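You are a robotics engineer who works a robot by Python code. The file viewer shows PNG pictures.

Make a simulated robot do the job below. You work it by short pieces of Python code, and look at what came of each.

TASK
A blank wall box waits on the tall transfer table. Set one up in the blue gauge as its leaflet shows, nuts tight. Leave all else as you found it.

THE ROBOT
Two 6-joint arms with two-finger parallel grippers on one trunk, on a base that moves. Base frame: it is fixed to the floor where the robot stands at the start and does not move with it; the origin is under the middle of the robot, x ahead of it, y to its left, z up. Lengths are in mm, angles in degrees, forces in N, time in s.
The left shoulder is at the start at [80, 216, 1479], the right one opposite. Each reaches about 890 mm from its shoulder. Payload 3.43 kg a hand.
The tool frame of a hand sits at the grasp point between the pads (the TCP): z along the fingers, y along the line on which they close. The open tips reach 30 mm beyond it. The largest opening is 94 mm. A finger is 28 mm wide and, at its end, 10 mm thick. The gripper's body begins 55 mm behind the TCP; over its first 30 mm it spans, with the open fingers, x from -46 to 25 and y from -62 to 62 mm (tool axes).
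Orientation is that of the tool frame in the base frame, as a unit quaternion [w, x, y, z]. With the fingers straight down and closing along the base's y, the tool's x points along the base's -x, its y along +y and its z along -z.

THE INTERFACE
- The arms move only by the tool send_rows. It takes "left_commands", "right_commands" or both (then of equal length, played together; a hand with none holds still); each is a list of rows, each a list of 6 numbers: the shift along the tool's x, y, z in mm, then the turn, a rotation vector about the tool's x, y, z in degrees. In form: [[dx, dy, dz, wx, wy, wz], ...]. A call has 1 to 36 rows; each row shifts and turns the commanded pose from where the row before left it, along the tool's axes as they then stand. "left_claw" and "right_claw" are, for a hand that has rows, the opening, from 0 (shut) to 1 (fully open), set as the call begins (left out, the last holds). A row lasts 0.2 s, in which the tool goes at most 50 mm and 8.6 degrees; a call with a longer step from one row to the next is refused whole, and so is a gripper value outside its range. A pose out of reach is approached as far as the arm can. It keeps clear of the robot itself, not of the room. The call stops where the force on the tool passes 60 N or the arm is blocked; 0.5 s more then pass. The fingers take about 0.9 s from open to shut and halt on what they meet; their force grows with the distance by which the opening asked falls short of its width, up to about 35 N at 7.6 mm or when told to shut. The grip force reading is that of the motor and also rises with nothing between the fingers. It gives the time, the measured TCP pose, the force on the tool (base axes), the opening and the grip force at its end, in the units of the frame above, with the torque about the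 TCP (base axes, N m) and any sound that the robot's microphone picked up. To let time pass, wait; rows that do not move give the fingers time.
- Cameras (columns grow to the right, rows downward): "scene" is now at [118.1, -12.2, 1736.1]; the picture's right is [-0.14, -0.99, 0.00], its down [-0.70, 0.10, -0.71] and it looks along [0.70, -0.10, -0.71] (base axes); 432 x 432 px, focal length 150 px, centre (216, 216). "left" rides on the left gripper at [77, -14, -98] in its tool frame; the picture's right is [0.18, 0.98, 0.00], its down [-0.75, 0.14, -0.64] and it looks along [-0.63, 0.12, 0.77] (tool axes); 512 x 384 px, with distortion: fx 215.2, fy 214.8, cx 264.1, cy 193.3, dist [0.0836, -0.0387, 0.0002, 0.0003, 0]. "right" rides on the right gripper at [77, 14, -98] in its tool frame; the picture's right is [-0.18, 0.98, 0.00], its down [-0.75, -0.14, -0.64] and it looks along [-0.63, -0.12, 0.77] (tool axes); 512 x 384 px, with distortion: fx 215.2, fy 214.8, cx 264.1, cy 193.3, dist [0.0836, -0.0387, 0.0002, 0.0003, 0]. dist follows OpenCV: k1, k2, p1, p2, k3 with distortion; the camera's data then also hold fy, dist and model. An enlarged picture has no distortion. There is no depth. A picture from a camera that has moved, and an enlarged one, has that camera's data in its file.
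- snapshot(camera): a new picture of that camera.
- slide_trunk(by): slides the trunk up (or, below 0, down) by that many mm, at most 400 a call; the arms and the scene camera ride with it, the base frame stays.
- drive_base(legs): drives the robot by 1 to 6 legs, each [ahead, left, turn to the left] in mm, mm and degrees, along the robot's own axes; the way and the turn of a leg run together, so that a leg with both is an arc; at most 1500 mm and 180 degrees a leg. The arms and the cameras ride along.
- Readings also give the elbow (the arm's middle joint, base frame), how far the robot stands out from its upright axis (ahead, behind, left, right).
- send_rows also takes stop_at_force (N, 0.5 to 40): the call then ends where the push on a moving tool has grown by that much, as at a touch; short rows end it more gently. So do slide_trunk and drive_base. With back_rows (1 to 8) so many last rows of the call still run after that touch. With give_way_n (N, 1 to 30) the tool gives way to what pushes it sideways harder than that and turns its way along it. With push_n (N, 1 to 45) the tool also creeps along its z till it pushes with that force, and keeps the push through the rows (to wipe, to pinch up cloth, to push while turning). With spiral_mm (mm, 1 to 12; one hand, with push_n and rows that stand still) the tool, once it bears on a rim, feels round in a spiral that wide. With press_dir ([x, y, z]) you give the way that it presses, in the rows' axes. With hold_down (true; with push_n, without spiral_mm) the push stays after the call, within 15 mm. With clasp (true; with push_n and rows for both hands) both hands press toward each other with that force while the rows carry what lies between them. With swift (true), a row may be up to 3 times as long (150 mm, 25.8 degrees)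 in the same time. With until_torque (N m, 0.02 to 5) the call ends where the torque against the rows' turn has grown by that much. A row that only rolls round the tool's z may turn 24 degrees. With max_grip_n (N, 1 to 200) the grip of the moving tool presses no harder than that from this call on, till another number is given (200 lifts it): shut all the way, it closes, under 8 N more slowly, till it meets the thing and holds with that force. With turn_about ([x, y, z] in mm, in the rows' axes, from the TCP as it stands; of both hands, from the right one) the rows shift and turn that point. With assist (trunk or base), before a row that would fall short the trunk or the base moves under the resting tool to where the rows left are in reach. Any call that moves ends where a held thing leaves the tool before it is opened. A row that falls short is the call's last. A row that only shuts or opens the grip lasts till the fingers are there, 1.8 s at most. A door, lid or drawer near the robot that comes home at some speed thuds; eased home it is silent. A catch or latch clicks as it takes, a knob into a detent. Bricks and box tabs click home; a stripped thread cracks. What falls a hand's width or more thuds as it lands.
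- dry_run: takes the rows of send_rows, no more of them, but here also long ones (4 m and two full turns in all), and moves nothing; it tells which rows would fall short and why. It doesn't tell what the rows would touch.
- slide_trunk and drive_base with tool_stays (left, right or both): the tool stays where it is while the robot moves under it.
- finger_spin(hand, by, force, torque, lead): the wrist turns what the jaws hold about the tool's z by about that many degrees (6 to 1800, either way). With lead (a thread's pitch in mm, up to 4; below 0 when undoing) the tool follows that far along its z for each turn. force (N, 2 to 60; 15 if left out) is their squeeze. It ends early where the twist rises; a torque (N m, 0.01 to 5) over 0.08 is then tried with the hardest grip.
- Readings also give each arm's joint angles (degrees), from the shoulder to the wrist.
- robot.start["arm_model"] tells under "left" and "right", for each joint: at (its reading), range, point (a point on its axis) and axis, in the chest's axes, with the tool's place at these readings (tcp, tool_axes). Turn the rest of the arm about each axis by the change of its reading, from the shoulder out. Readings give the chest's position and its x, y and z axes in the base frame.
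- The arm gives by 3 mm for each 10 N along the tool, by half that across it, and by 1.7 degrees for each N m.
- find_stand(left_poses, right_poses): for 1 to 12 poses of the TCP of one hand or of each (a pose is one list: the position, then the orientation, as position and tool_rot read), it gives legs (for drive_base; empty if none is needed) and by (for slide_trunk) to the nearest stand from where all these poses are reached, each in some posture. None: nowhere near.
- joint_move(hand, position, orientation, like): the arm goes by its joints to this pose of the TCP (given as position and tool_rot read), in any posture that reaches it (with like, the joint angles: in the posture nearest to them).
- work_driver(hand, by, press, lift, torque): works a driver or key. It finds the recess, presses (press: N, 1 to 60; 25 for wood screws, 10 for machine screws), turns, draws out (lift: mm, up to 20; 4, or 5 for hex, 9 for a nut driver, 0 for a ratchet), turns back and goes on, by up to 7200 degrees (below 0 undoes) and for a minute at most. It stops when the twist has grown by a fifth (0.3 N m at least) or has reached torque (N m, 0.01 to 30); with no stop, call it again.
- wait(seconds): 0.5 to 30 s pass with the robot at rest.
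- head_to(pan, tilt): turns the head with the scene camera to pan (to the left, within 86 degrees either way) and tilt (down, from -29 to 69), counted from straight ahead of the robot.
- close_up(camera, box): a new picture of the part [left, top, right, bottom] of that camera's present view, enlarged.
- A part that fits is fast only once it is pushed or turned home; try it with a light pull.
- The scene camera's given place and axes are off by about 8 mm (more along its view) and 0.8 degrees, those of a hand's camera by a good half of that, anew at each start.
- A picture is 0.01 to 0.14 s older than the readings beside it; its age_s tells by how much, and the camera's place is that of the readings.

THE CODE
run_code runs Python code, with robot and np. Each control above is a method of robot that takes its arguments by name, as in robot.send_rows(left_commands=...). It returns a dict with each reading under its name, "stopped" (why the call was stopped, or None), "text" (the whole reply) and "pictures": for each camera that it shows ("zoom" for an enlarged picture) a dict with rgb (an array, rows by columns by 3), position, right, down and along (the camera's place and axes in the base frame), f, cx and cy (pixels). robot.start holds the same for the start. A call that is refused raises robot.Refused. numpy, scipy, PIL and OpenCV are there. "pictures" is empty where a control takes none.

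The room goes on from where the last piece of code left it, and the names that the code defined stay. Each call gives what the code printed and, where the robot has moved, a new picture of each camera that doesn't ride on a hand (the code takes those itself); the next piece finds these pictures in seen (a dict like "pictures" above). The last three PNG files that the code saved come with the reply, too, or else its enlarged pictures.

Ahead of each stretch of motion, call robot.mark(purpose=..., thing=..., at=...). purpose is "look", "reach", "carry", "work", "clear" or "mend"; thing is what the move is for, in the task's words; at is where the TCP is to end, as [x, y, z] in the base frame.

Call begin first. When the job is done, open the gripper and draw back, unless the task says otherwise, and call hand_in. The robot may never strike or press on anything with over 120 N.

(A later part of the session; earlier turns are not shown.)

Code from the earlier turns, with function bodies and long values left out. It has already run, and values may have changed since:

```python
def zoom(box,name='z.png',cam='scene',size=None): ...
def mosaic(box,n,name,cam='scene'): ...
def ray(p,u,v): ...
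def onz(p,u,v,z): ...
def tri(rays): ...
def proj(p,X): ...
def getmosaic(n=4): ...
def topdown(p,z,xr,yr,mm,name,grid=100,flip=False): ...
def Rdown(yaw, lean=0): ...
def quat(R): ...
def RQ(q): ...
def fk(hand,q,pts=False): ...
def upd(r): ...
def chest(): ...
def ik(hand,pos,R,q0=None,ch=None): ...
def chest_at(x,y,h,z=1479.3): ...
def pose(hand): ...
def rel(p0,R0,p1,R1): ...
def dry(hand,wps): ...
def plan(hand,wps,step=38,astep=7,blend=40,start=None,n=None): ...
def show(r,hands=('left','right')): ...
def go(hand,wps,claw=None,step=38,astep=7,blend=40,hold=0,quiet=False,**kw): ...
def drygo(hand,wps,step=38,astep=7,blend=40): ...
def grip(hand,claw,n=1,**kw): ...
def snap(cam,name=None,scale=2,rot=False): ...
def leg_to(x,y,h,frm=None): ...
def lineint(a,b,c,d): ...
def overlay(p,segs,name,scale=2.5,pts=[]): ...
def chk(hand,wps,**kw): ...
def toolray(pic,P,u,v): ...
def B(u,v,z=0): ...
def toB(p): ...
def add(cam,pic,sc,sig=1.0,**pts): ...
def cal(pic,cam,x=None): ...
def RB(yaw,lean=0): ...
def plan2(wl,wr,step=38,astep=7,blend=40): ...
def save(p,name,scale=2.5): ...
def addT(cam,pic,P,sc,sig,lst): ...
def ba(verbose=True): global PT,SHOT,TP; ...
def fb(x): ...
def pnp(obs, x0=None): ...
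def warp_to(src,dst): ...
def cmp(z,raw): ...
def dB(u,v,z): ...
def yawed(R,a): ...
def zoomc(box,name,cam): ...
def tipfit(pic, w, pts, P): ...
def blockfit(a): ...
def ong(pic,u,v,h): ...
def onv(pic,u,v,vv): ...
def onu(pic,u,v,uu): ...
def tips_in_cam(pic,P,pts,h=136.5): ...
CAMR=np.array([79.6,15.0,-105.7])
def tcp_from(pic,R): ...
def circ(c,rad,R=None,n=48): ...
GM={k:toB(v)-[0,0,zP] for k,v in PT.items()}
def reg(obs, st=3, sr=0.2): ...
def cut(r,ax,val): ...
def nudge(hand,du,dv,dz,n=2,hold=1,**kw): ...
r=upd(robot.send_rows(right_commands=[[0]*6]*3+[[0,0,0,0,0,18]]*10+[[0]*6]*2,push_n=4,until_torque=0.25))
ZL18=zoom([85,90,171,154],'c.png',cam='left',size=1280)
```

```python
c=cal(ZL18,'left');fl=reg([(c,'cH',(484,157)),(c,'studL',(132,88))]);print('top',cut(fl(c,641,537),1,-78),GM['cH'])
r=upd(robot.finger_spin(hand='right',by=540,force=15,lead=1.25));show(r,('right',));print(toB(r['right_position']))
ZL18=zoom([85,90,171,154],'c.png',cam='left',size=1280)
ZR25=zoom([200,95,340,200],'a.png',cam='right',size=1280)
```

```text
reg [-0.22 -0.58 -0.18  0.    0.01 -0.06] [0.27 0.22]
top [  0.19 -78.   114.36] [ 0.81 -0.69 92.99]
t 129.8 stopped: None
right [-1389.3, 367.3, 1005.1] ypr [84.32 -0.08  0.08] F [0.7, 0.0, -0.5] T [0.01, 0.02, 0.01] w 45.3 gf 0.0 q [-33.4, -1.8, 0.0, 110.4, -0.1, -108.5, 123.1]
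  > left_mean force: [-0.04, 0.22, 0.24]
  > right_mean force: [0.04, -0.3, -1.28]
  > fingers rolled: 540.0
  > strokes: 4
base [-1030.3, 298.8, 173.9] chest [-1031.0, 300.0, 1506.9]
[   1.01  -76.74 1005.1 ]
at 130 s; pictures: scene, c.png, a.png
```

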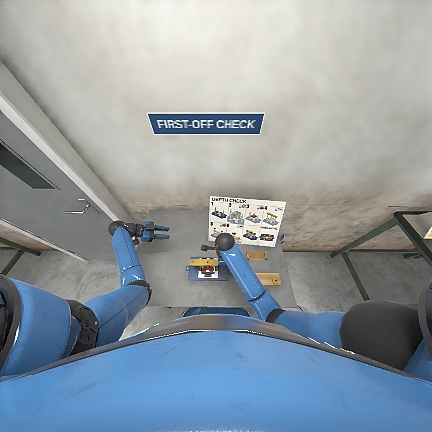

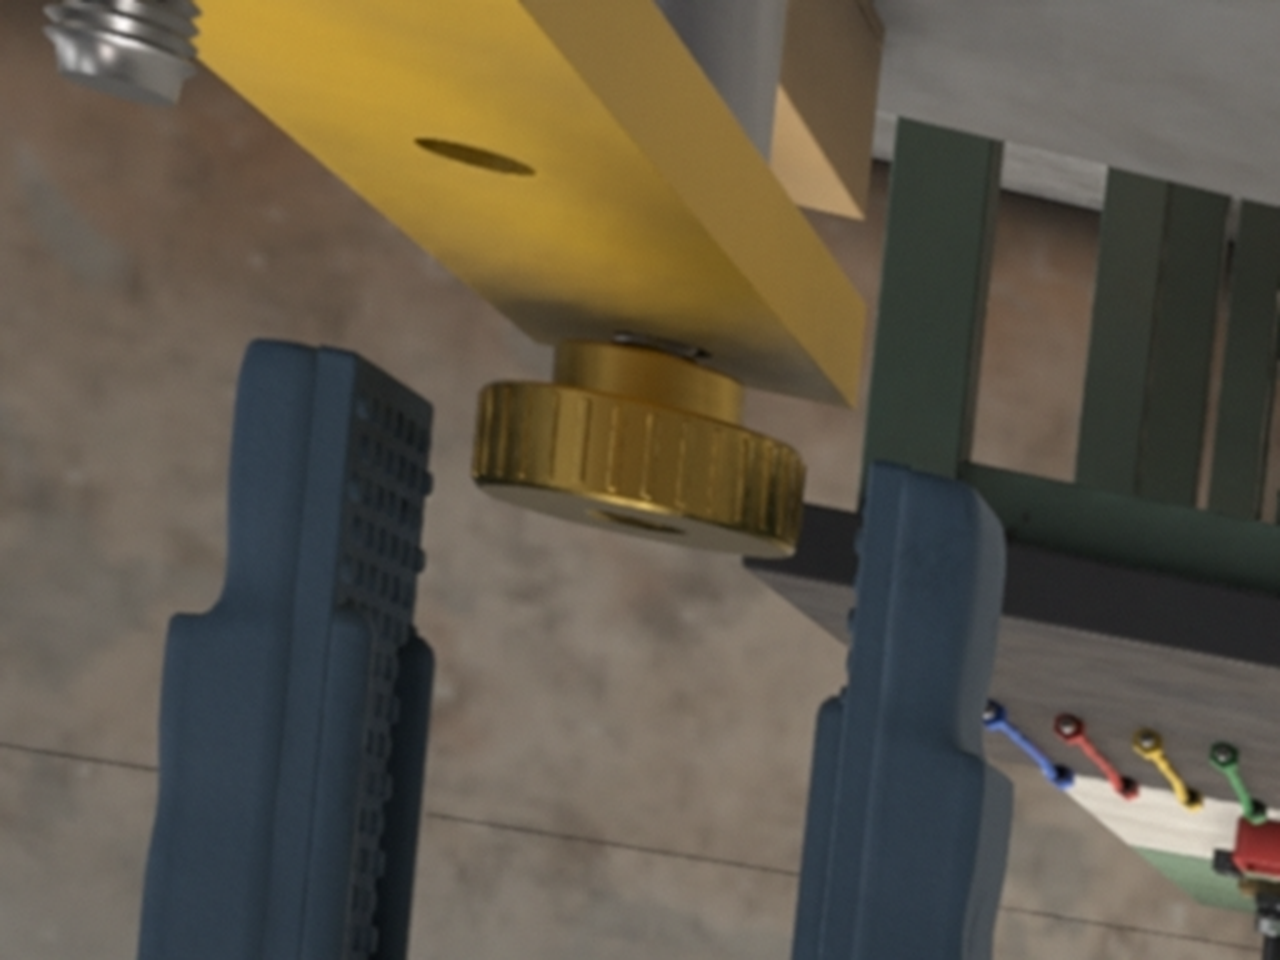

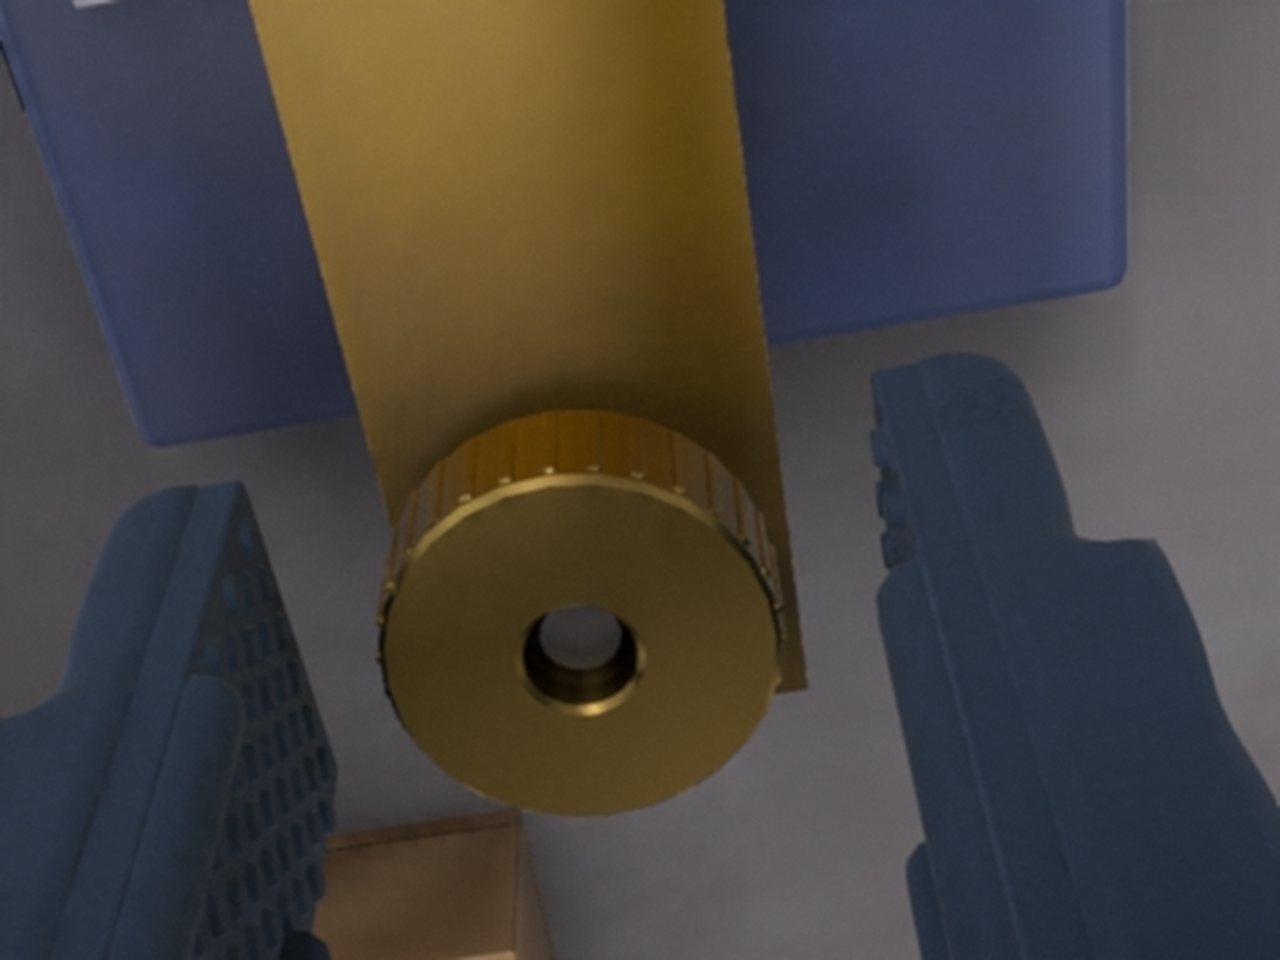

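```python
r=upd(robot.finger_spin(hand='right',by=1260,force=15,lead=1.25,torque=0.5));show(r,('right',));print(toB(r['right_position']))
ZL18=zoom([85,90,171,154],'c.png',cam='left',size=1280)
ZR25=zoom([200,95,340,200],'a.png',cam='right',size=1280)
```

```text
t 173.0 stopped: the twist at the wrist rose to the torque asked for
right [-1389.8, 369.2, 1001.2] ypr [-143.42   -0.62    0.04] F [0.7, 0.7, 0.6] T [0.02, 0.02, -0.02] w 45.3 gf 0.2 q [-33.3, -2.2, 0.0, 110.1, 0.1, -107.2, -9.3]
  > left_mean force: [0.13, 0.56, -0.15]
  > right_mean force: [0.41, -0.01, 0.34]
  > fingers rolled: 768.0
  > strokes: 7
  > stopped: the twist at the wrist rose to the torque asked for
base [-1030.3, 298.8, 173.9] chest [-1031.1, 300.0, 1506.9]
[   1.71  -78.57 1001.2 ]
at 173 s; pictures: scene, c.png, a.png
```

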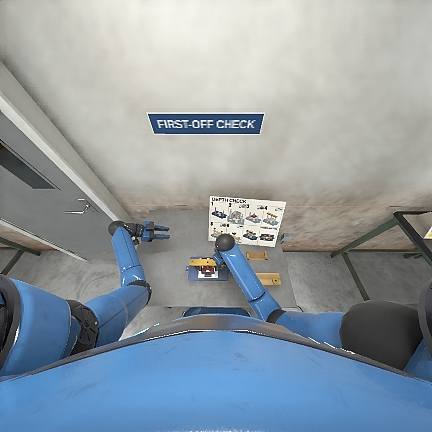

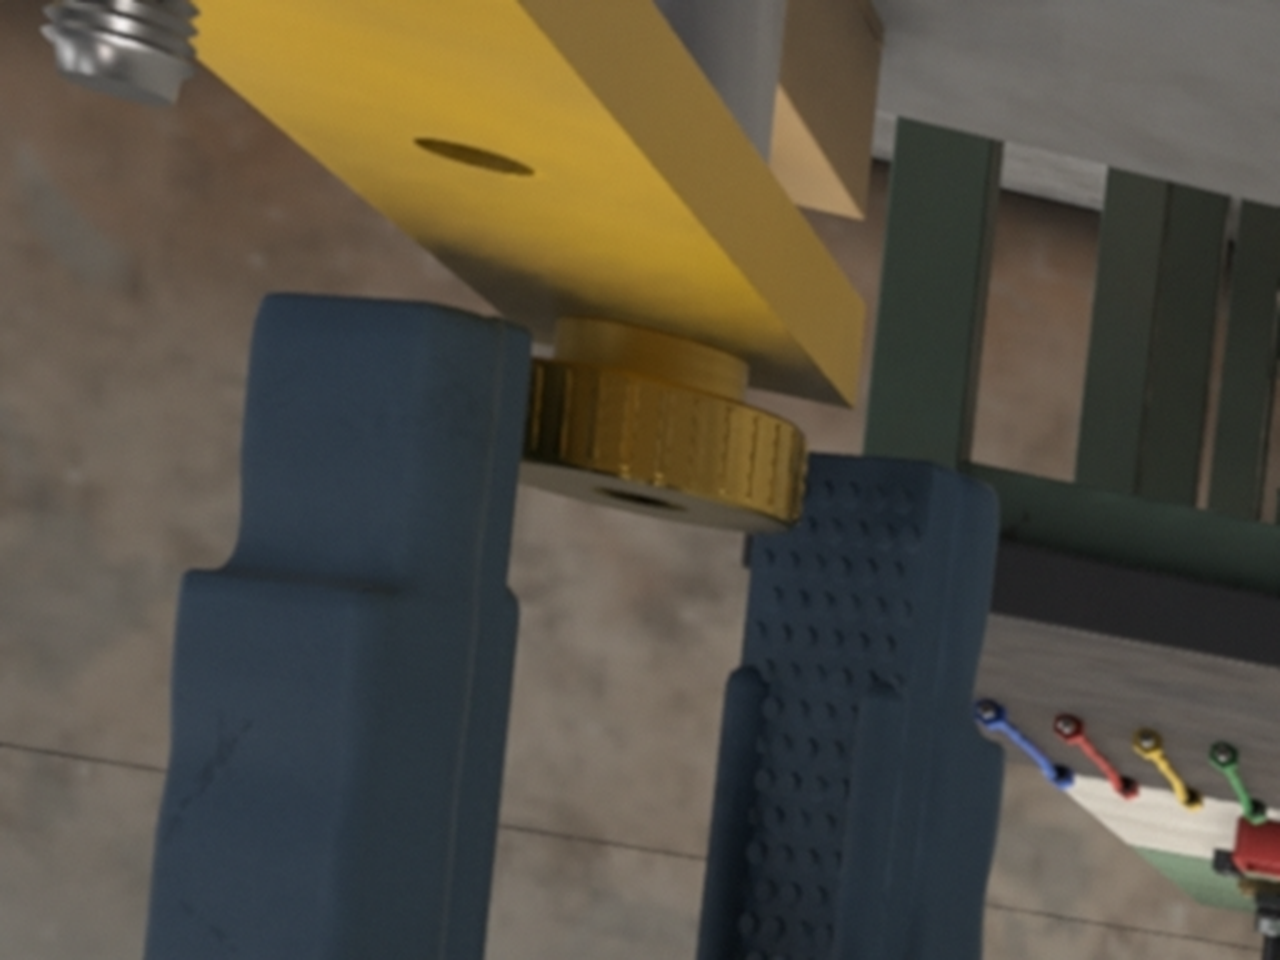

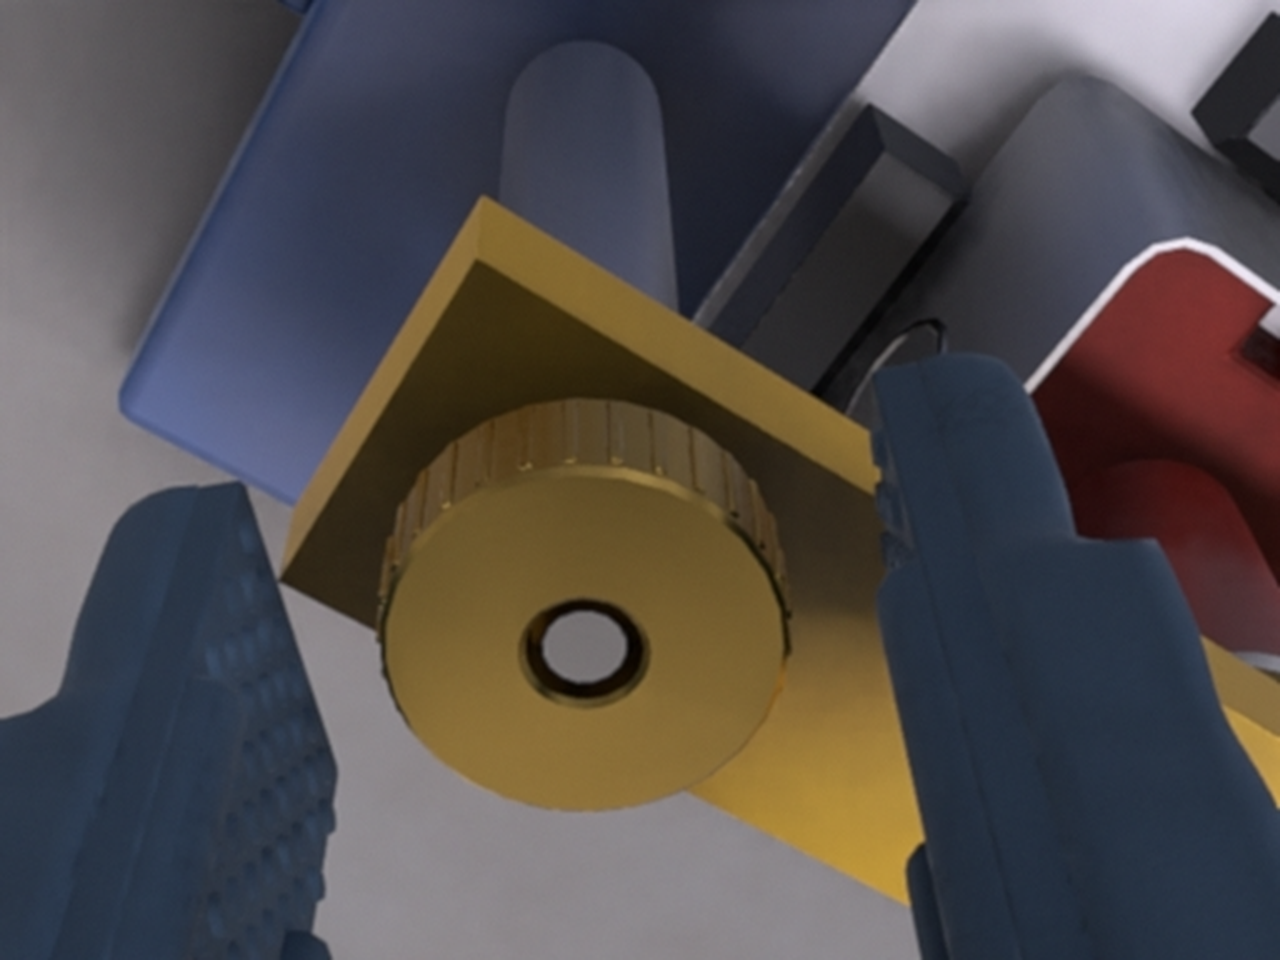

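```python
c=cal(ZL18,'left');fl=reg([(c,'cH',(474,157)),(c,'studL',(118,88))]);print('top',cut(fl(c,636,497),1,-78))
p,R=pose('right');n2=toB(PT['nut2'])
wps=[(p+[0,0,30],R),(B(-35,-200,1018),RB(68)),(B(n2[0],n2[1]+4,972),RB(90)),(B(n2[0],n2[1],924),RB(90))]
chk('right',wps,step=28,blend=16)
t=drygo('right',wps,step=28,blend=16)
if 'every' in t:
    robot.mark(purpose='reach',thing='second nut',at=list(B(n2[0],n2[1],922)))
    r=go('right',wps,step=28,blend=16,claw=50/94);print(toB(r['right_position']))
    ZR26=zoom([170,55,350,190],'a.png',cam='right',size=1280);PR26=pose('right')
    ZL19=zoom([85,90,171,154],'c.png',cam='left',size=1280)
```

```text
reg [ 0.33 -1.17  0.95 -0.08  0.02 -0.06] [0.44 0.34]
top [  0.14 -78.   109.84]
qmin [ -32.95  -20.68    0.    111.7     0.01 -112.57 -114.32] qmax [ 24.41  -1.76   0.   125.31   0.18 -92.17  -9.66] err 0.0
15 every row is in reach
t 176.5 stopped: None
right [-1283.8, 639.1, 923.6] ypr [-96.16  -0.02  -0.32] F [-0.3, 0.0, -0.3] T [0.01, 0.02, 0.0] w 50.3 gf 0.1 q [24.5, -20.6, 0.0, 112.5, 0.1, -91.6, -114.4]
  > right joints allow a turn about the tool's z of: [280.0, -50.0]
base [-1030.3, 298.7, 173.9] chest [-1030.8, 300.0, 1506.9]
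[ -74.62 -358.31  923.6 ]
at 176 s; pictures: scene, a.png, c.png
```

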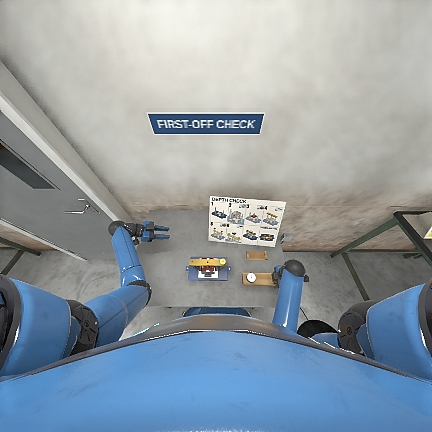

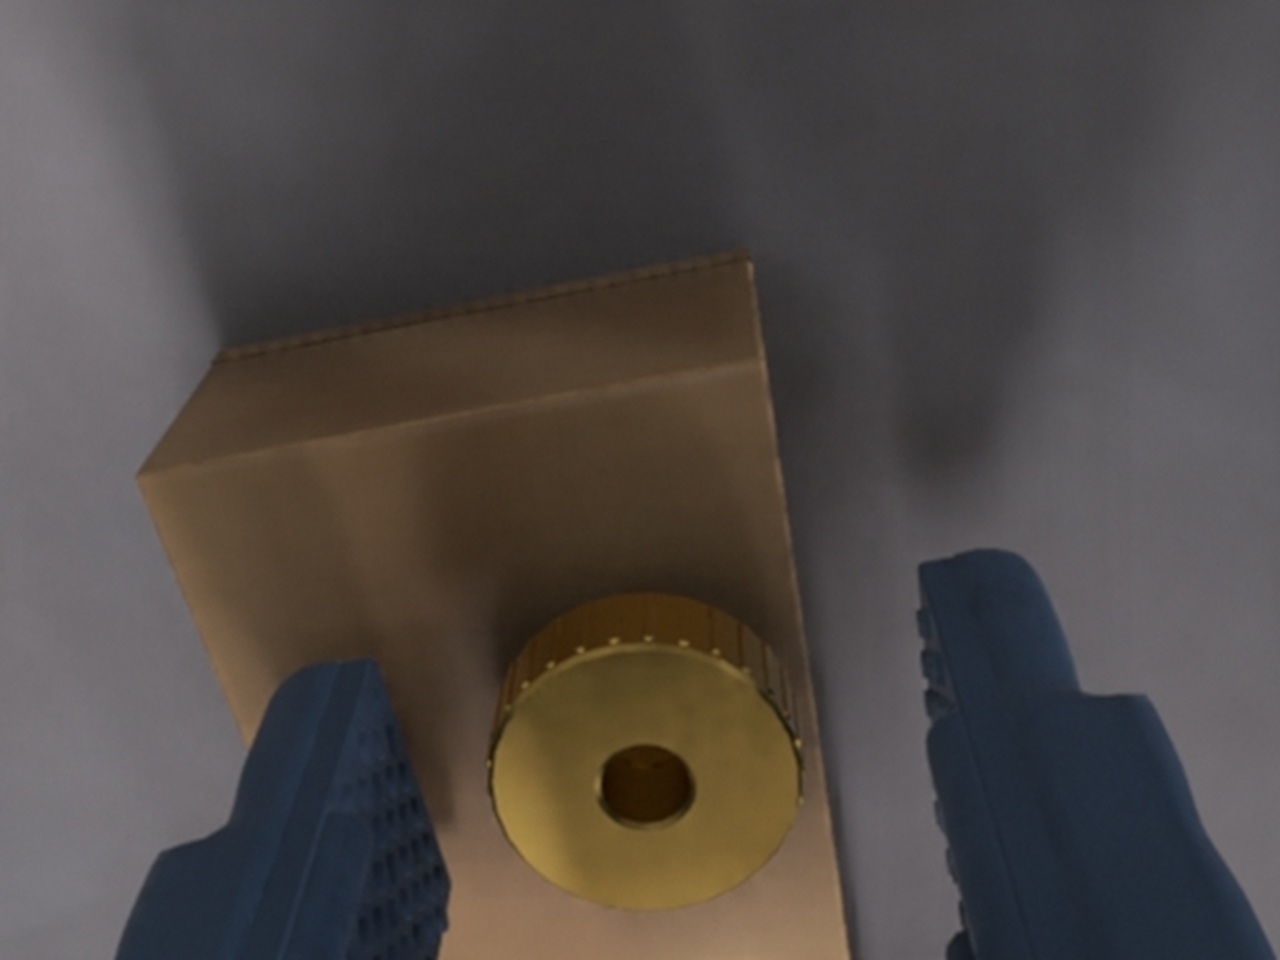

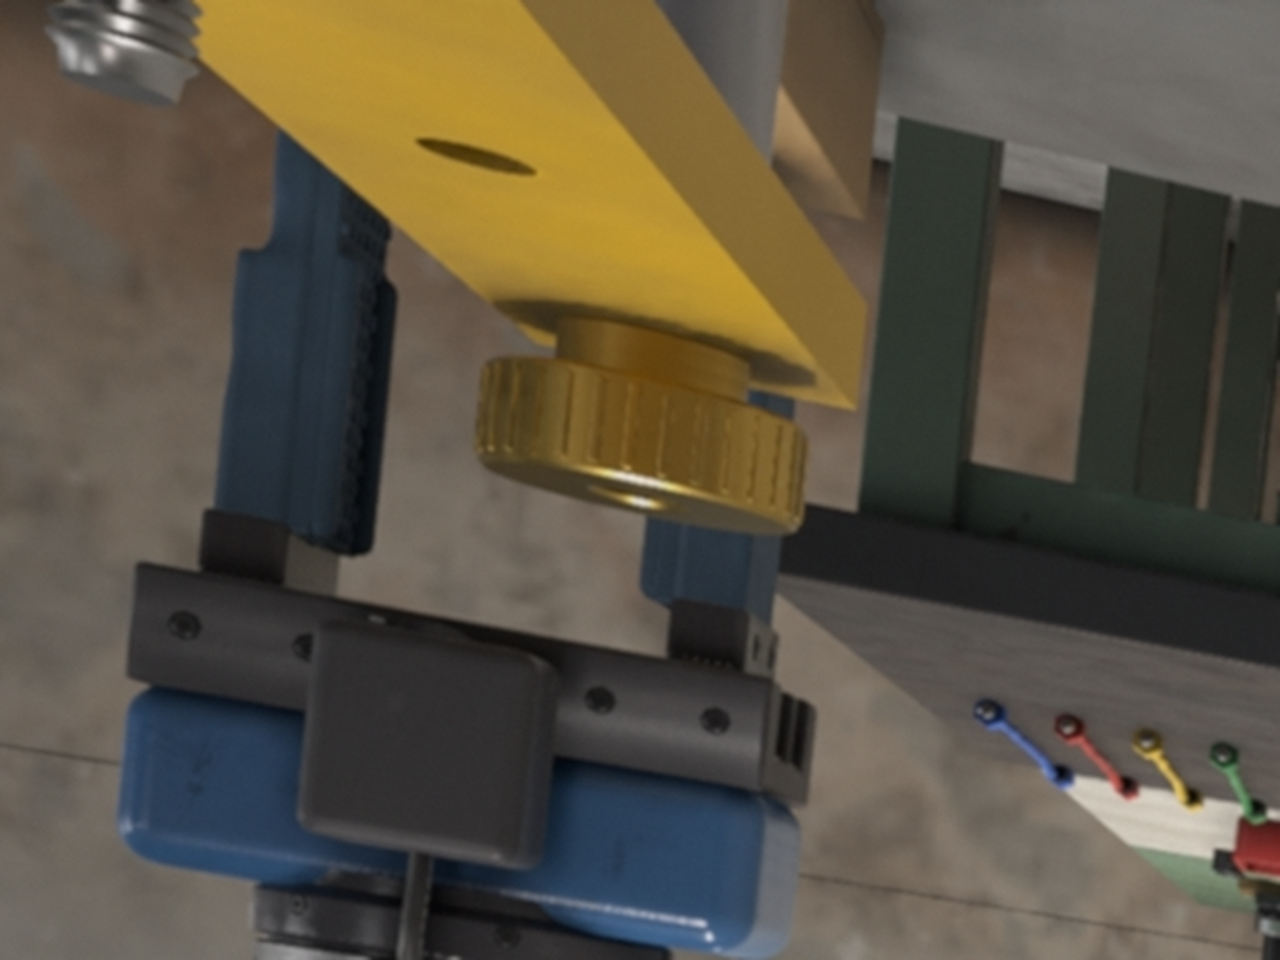

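```python
zr=cal(ZR26,'right');T=tips_in_cam(zr,PR26,[(646,788),(488,780),(804,780)],1)
h=29.62/np.linalg.norm(T[1]-T[2]);q=T[0]*h+CAMR;print(q)
d=q-[0.2,0.4,19]
r=upd(robot.send_rows(right_commands=[[float(d[0]),float(d[1]),float(np.clip(d[2],-1,1)),0,0,0],[0]*6,[0]*6,[0]*6],right_claw=0));show(r,('right',))
if 27<r['right_gripper_width']<32:
    p,R=pose('right');sL=toB(PT['studL'])
    wps=[(p+[0,0,60],R),(B(-55,-200,1018),RB(90)),(B(-38,-70,1030),RB(90)),(B(-3,68,1032),RB(90)),(B(sL[0],sL[1],1021),RB(90))]
    chk('right',wps,step=30,blend=20)
    t=drygo('right',wps,step=30,blend=20)
    if 'every' in t:
        robot.mark(purpose='carry',thing='second nut',at=list(B(sL[0],sL[1],1017)))
        r=go('right',wps,step=30,blend=20);print(toB(r['right_position']))
        ZR27=zoom([200,95,340,200],'a.png',cam='right',size=1280);PR27=pose('right')
        ZR28=zoom([140,0,400,205],'b.png',cam='right',size=1280)
        ZL20=zoom([55,68,141,132],'c.png',cam='left',size=1280)
```

```text
[ 2.41 -1.55 18.29]
t 177.5 stopped: None
right [-1283.2, 639.7, 923.8] ypr [-96.16   0.07  -0.25] F [-0.9, 0.4, -0.2] T [0.0, 0.04, 0.01] w 29.1 gf 35.0 q [24.6, -20.2, 0.0, 112.4, 0.0, -91.9, -114.5]
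  > left_mean force: [-0.09, 0.17, 0.38]
  > right_mean force: [-0.17, 0.52, 0.39]
  > right joints allow a turn about the tool's z of: [280.0, -50.0]
base [-1030.3, 298.8, 173.9] chest [-1030.9, 300.0, 1506.9]
qmin [ -50.33  -21.65    0.     92.48   -0.02 -113.34 -114.68] qmax [ 24.76  14.9    0.   127.71   0.05 -93.86 -39.57] err 0.0
19 every row is in reach
t 181.8 stopped: None
right [-1408.4, 214.0, 1021.7] ypr [-96.16  -0.15   0.17] F [0.3, 0.1, -0.2] T [-0.02, -0.01, -0.03] w 29.1 gf 34.8 q [-50.0, 15.3, 0.0, 92.0, 0.2, -107.4, -39.8]
  > right joints allow a turn about the tool's z of: [210.0, -130.0]
base [-1030.3, 298.7, 173.9] chest [-1031.0, 300.1, 1506.9]
[   3.5    77.73 1021.7 ]
at 182 s; pictures: scene, a.png, b.png, c.png
```

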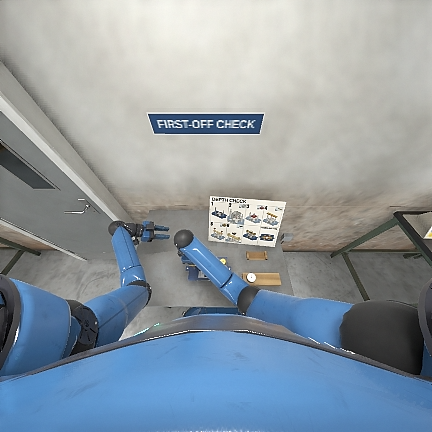

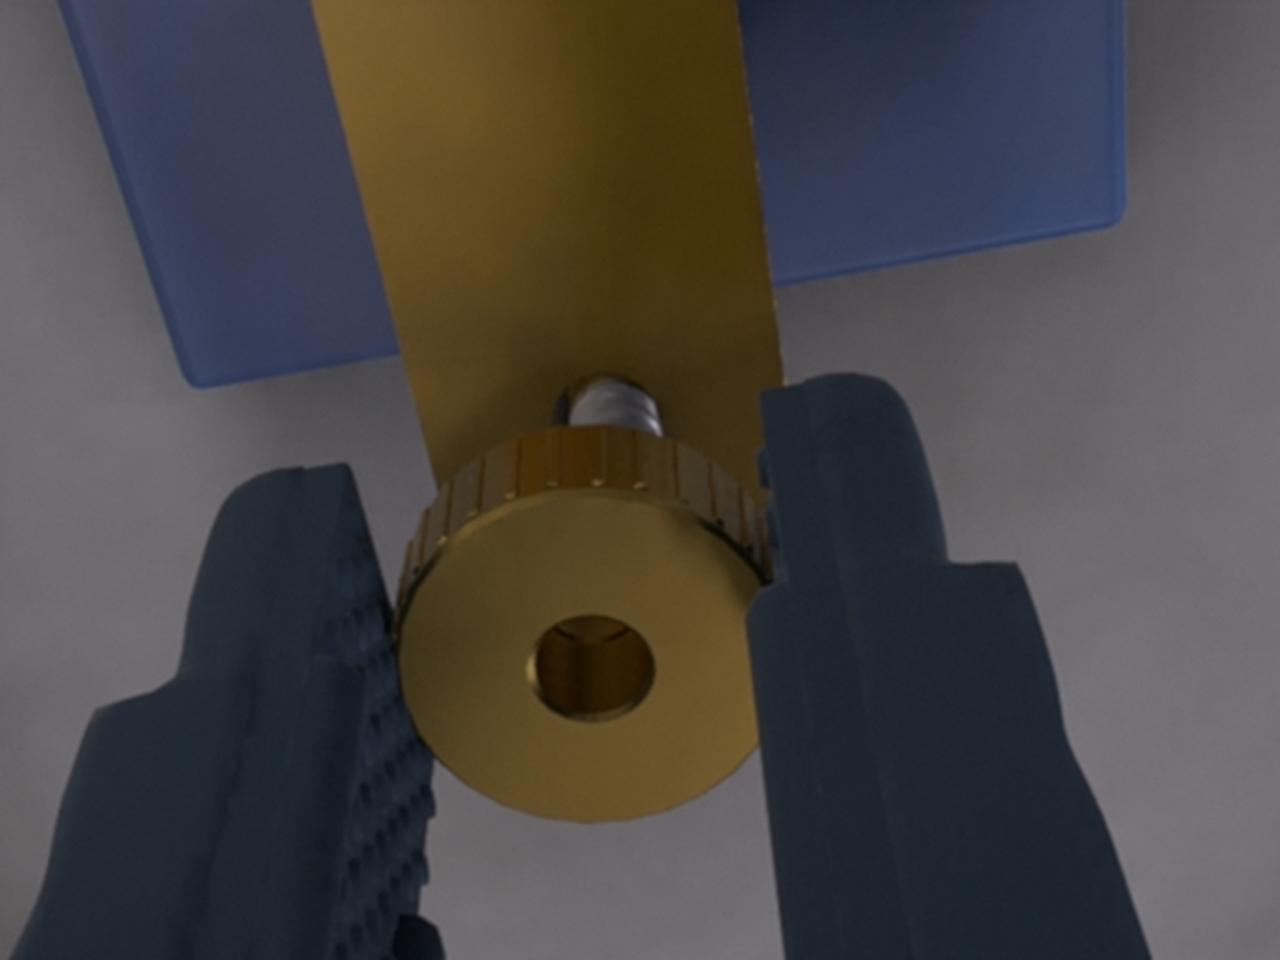

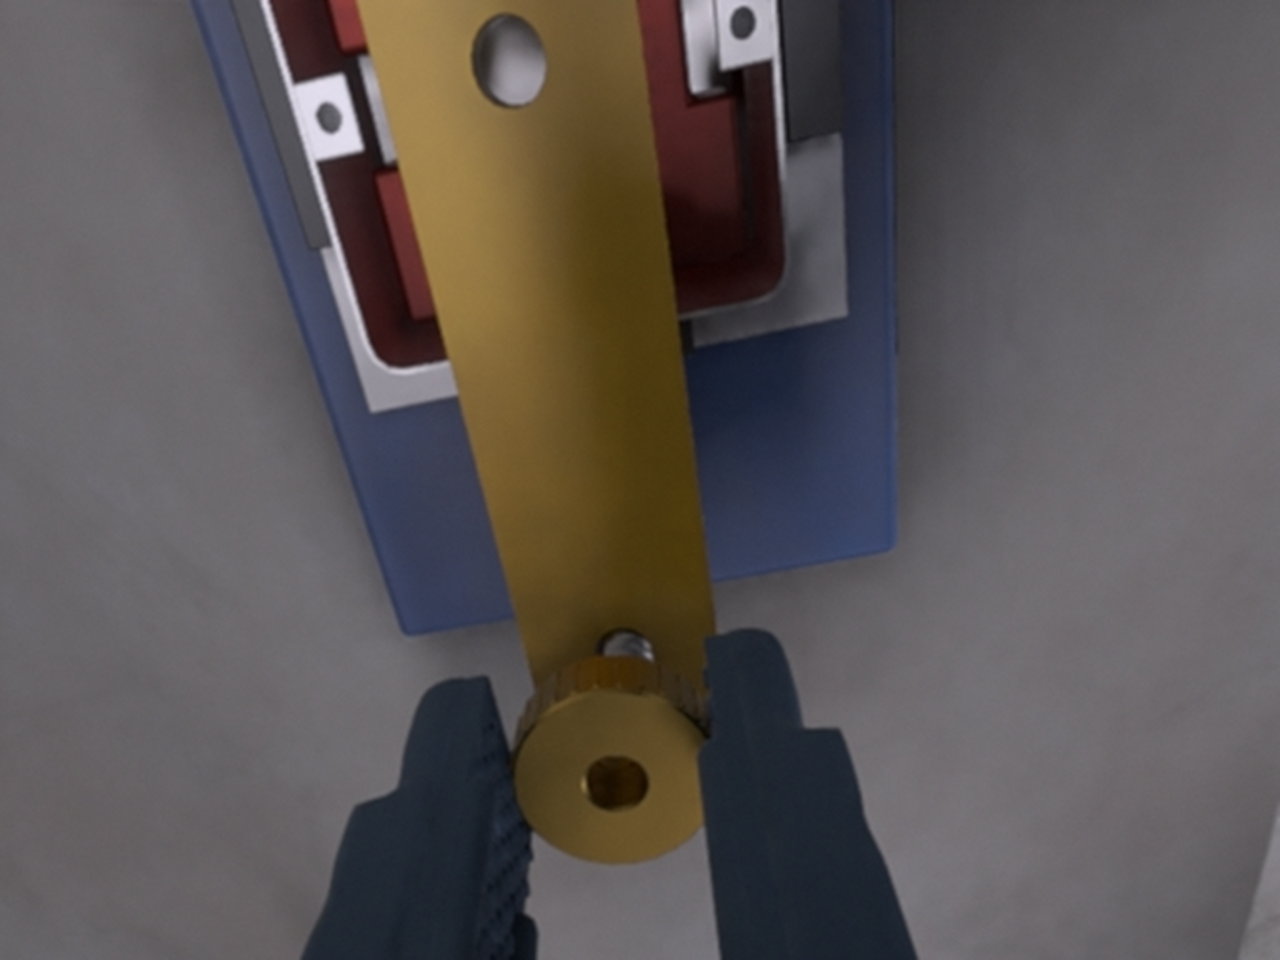

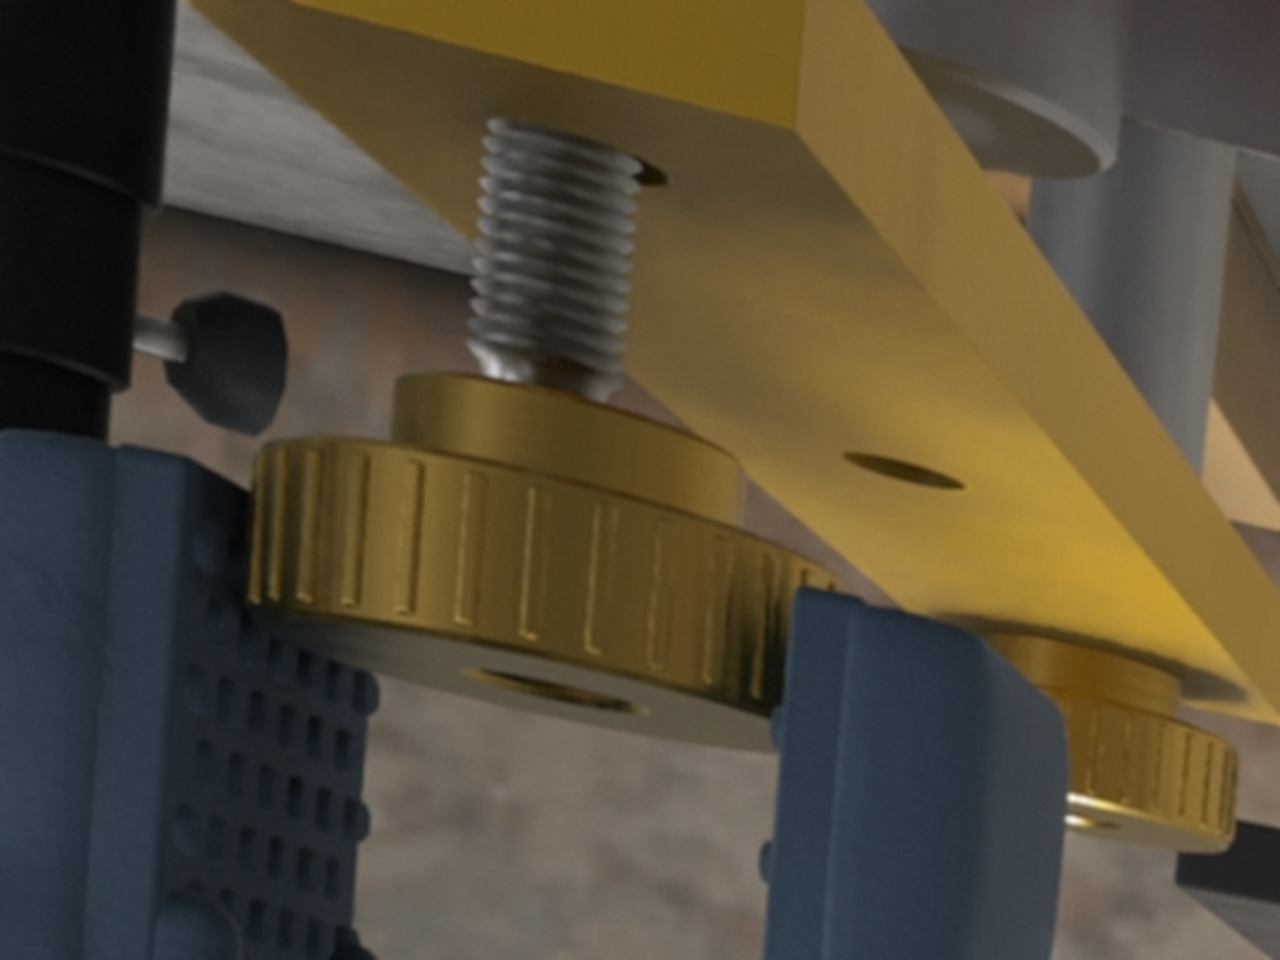

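```python
def xfer(src,dst,u,v): return ((u/2.5-src['cx'])/src['f']*dst['f']+dst['cx'])*2.5,((v/2.5-src['cy'])/src['f']*dst['f']+dst['cy'])*2.5
a=cal(ZR28,'right');b=cal(ZR27,'right');c=cal(ZL20,'left')
sl=xfer(ZL19,ZL20,121,88);print(sl,xfer(ZL19,ZL20,476,157))
fr=reg([(a,'cH',(509,61)),(a,'lugB',(329,118)),(a,'lugF',(743,22)),(a,'pBL',(370,412)),(a,'pFL',(848,316))])
fl=reg([(c,'cH',(904,470)),(c,'studL',sl)])
nt,res=tri([fr(b,591,670),fl(c,555,690)]);d=GM['studL']-nt;print('nut top',nt,res,-d)
print('boss bottom',cut(fl(c,570,425),1,nt[1]))
if np.abs(d[:2]).max()<4:
    r=nudge('right',d[0],d[1],-1)
    ZR27=zoom([200,95,340,200],None,cam='right');PR27=pose('right')
    ZR28=zoom([140,0,400,205],'b.png',cam='right',size=1280)
    ZL20=zoom([55,68,141,132],'c.png',cam='left',size=1280)
```

```text
(547.0654010044134, 401.47559351696856) (905.4960051742503, 471.1423870035)
reg [-0.43  0.68  0.55 -0.17 -0.01  0.26] [0.8  0.65 1.46 0.49 1.28]
reg [ 0.17 -0.73  1.01 -0.1   0.01 -0.03] [0.41 0.31]
nut top [  2.6   80.96 127.67] [0.03, 0.03] [ 2.76  3.33 18.7 ]
boss bottom [  2.18  80.96 110.82]
t 182.4 stopped: None
right [-1406.3, 216.8, 1022.4] ypr [-96.16  -0.15   0.17] F [0.1, -1.1, -0.8] T [-0.01, 0.02, 0.0] w 29.1 gf 34.6 q [-50.0, 14.6, 0.0, 93.0, 0.2, -107.5, -39.8]
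  > right joints allow a turn about the tool's z of: [210.0, -130.0]
base [-1030.3, 298.7, 173.9] chest [-1031.0, 300.1, 1506.9]
[   1.71   74.72 1022.4 ]
at 182 s; pictures: scene, b.png, c.png
```

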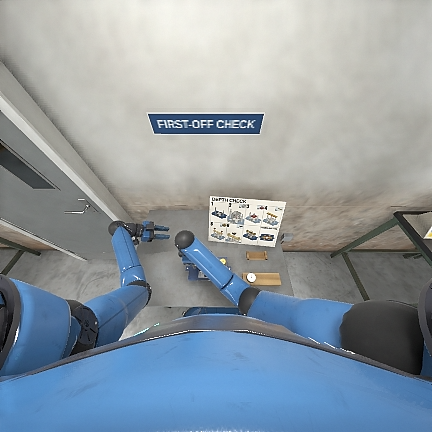

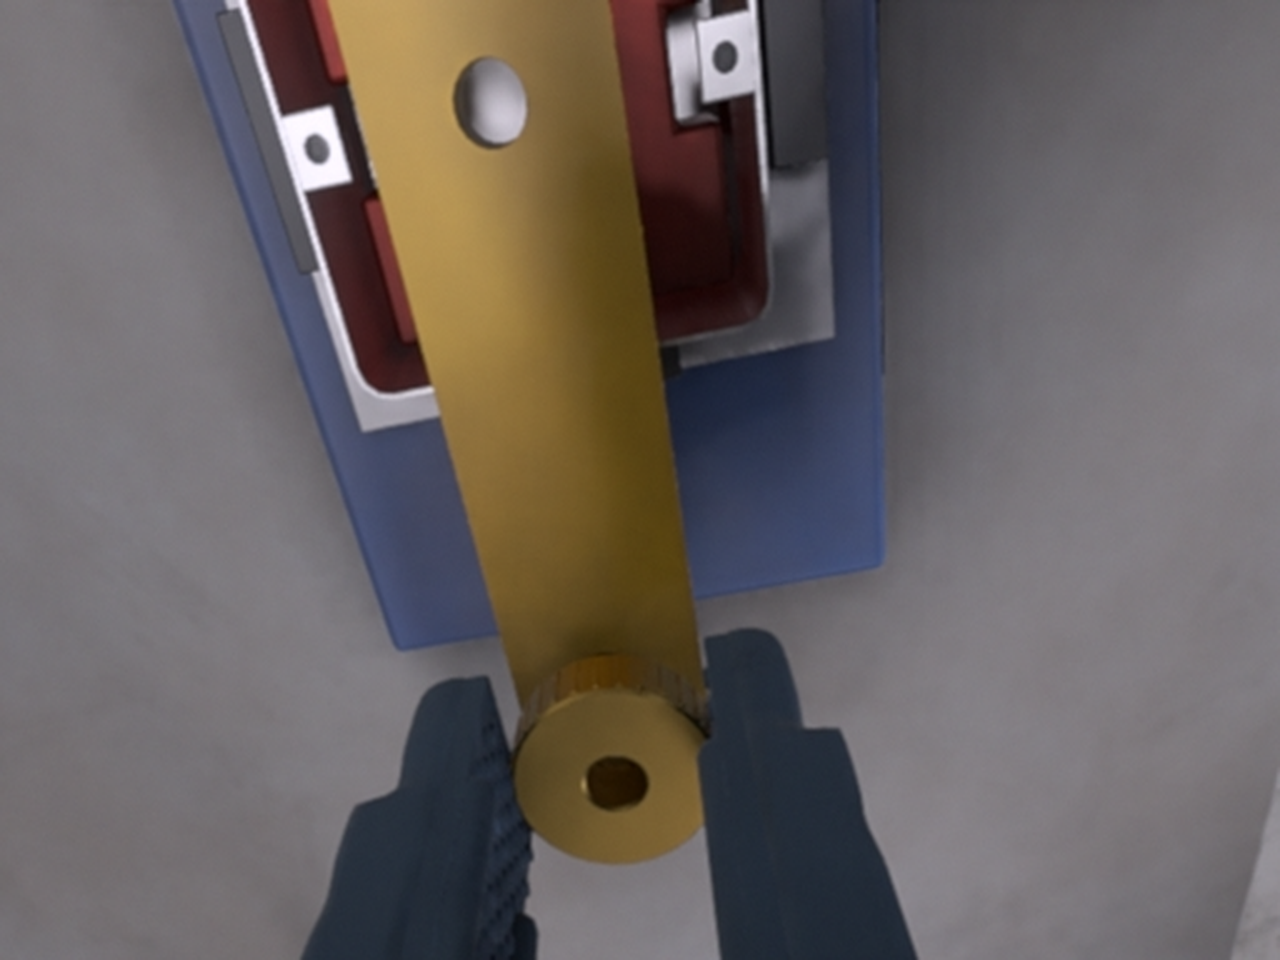

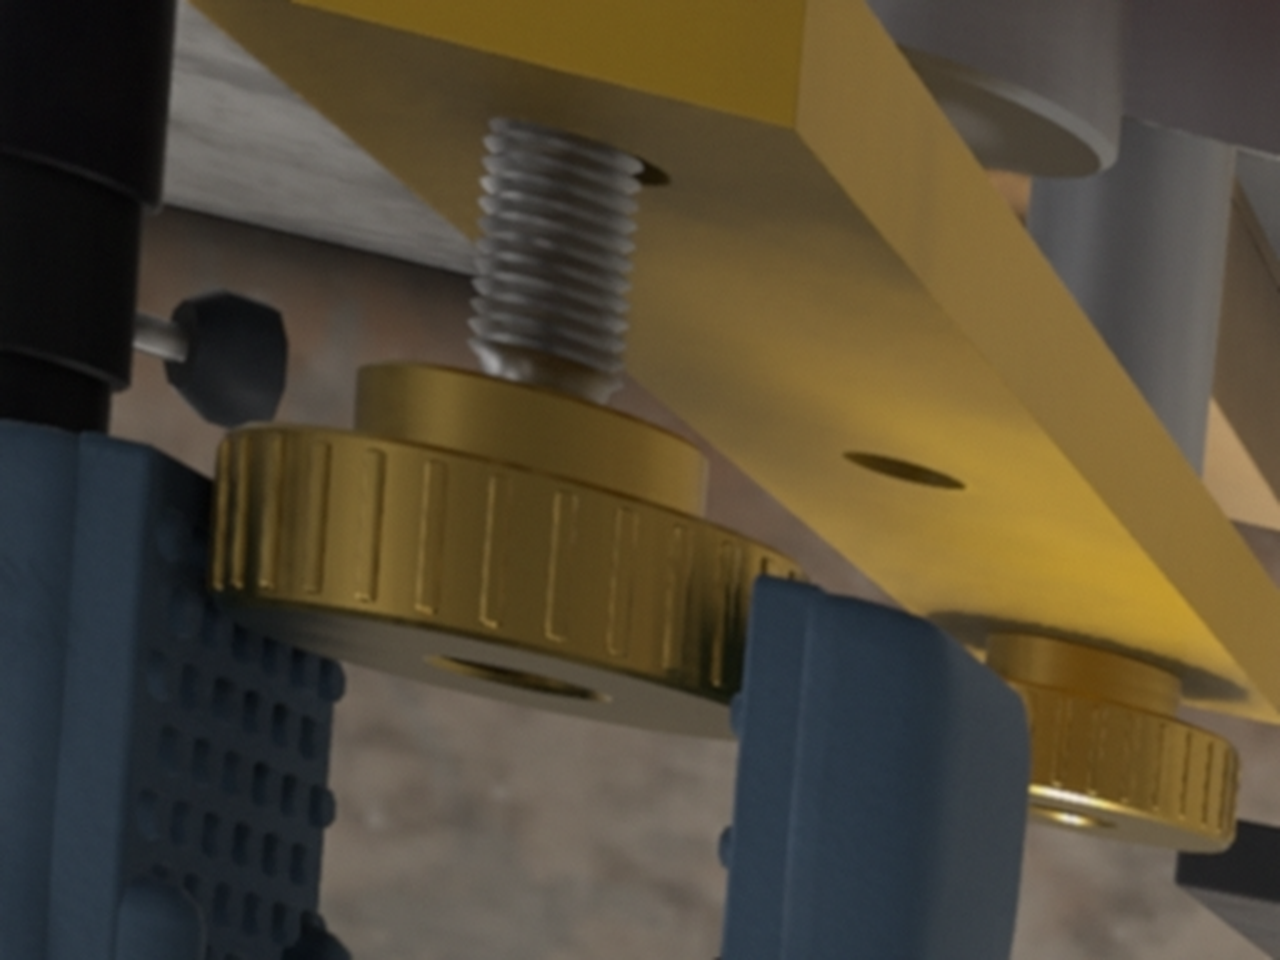

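```python
a=cal(ZR28,'right');b=cal(ZR27,'right');c=cal(ZL20,'left')
fr=reg([(a,'cH',(490,103)),(a,'lugB',(317,149)),(a,'lugF',(726,57)),(a,'pBL',(362,432)),(a,'pFL',(834,337))])
fl=reg([(c,'cH',(905,470)),(c,'studL',sl)])
nt,res=tri([fr(b,591,670),fl(c,517,678)]);bb=cut(fl(c,533,415),1,nt[1]);print('nut top',nt,res,'boss',bb,'stud',GM['studL'])
d=GM['studL']-(nt+bb)/2;print(d)
if np.abs(d[:2]).max()<1.5:
    robot.mark(purpose='work',thing='second nut',at=list(B(0,78,1002)))
    r=nudge('right',d[0],d[1],0,n=1,hold=8,push_n=4)
    ZR27=zoom([200,95,340,200],'a.png',cam='right',size=1280);PR27=pose('right')
    ZL20=zoom([55,68,141,132],'c.png',cam='left',size=1280)
```

```text
reg [-1.57  1.62 -0.35 -0.14  0.01  0.15] [0.43 1.13 0.96 0.63 0.29]
reg [ 0.29 -0.99  0.94 -0.11  0.02 -0.04] [0.47 0.36]
nut top [ -0.59  77.58 126.96] [0.05, 0.05] boss [ -0.91  77.58 110.07] stud [ -0.16  77.63 108.98]
[ 0.59  0.05 -9.54]
t 184.4 stopped: None
right [-1406.2, 216.0, 1011.9] ypr [-96.16  -0.24   0.09] F [-2.8, -1.7, 2.5] T [0.0, -0.05, 0.07] w 29.1 gf 34.6 q [-50.0, 14.4, 0.0, 91.2, 0.2, -105.5, -39.9]
  > left_mean force: [-0.04, 0.15, 0.04]
  > right_mean force: [-0.08, -0.41, -0.24]
  > right joints allow a turn about the tool's z of: [210.0, -130.0]
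base [-1030.3, 298.7, 173.9] chest [-1030.6, 299.9, 1507.0]
[   1.53   75.5  1011.9 ]
at 184 s; pictures: scene, a.png, c.png
```

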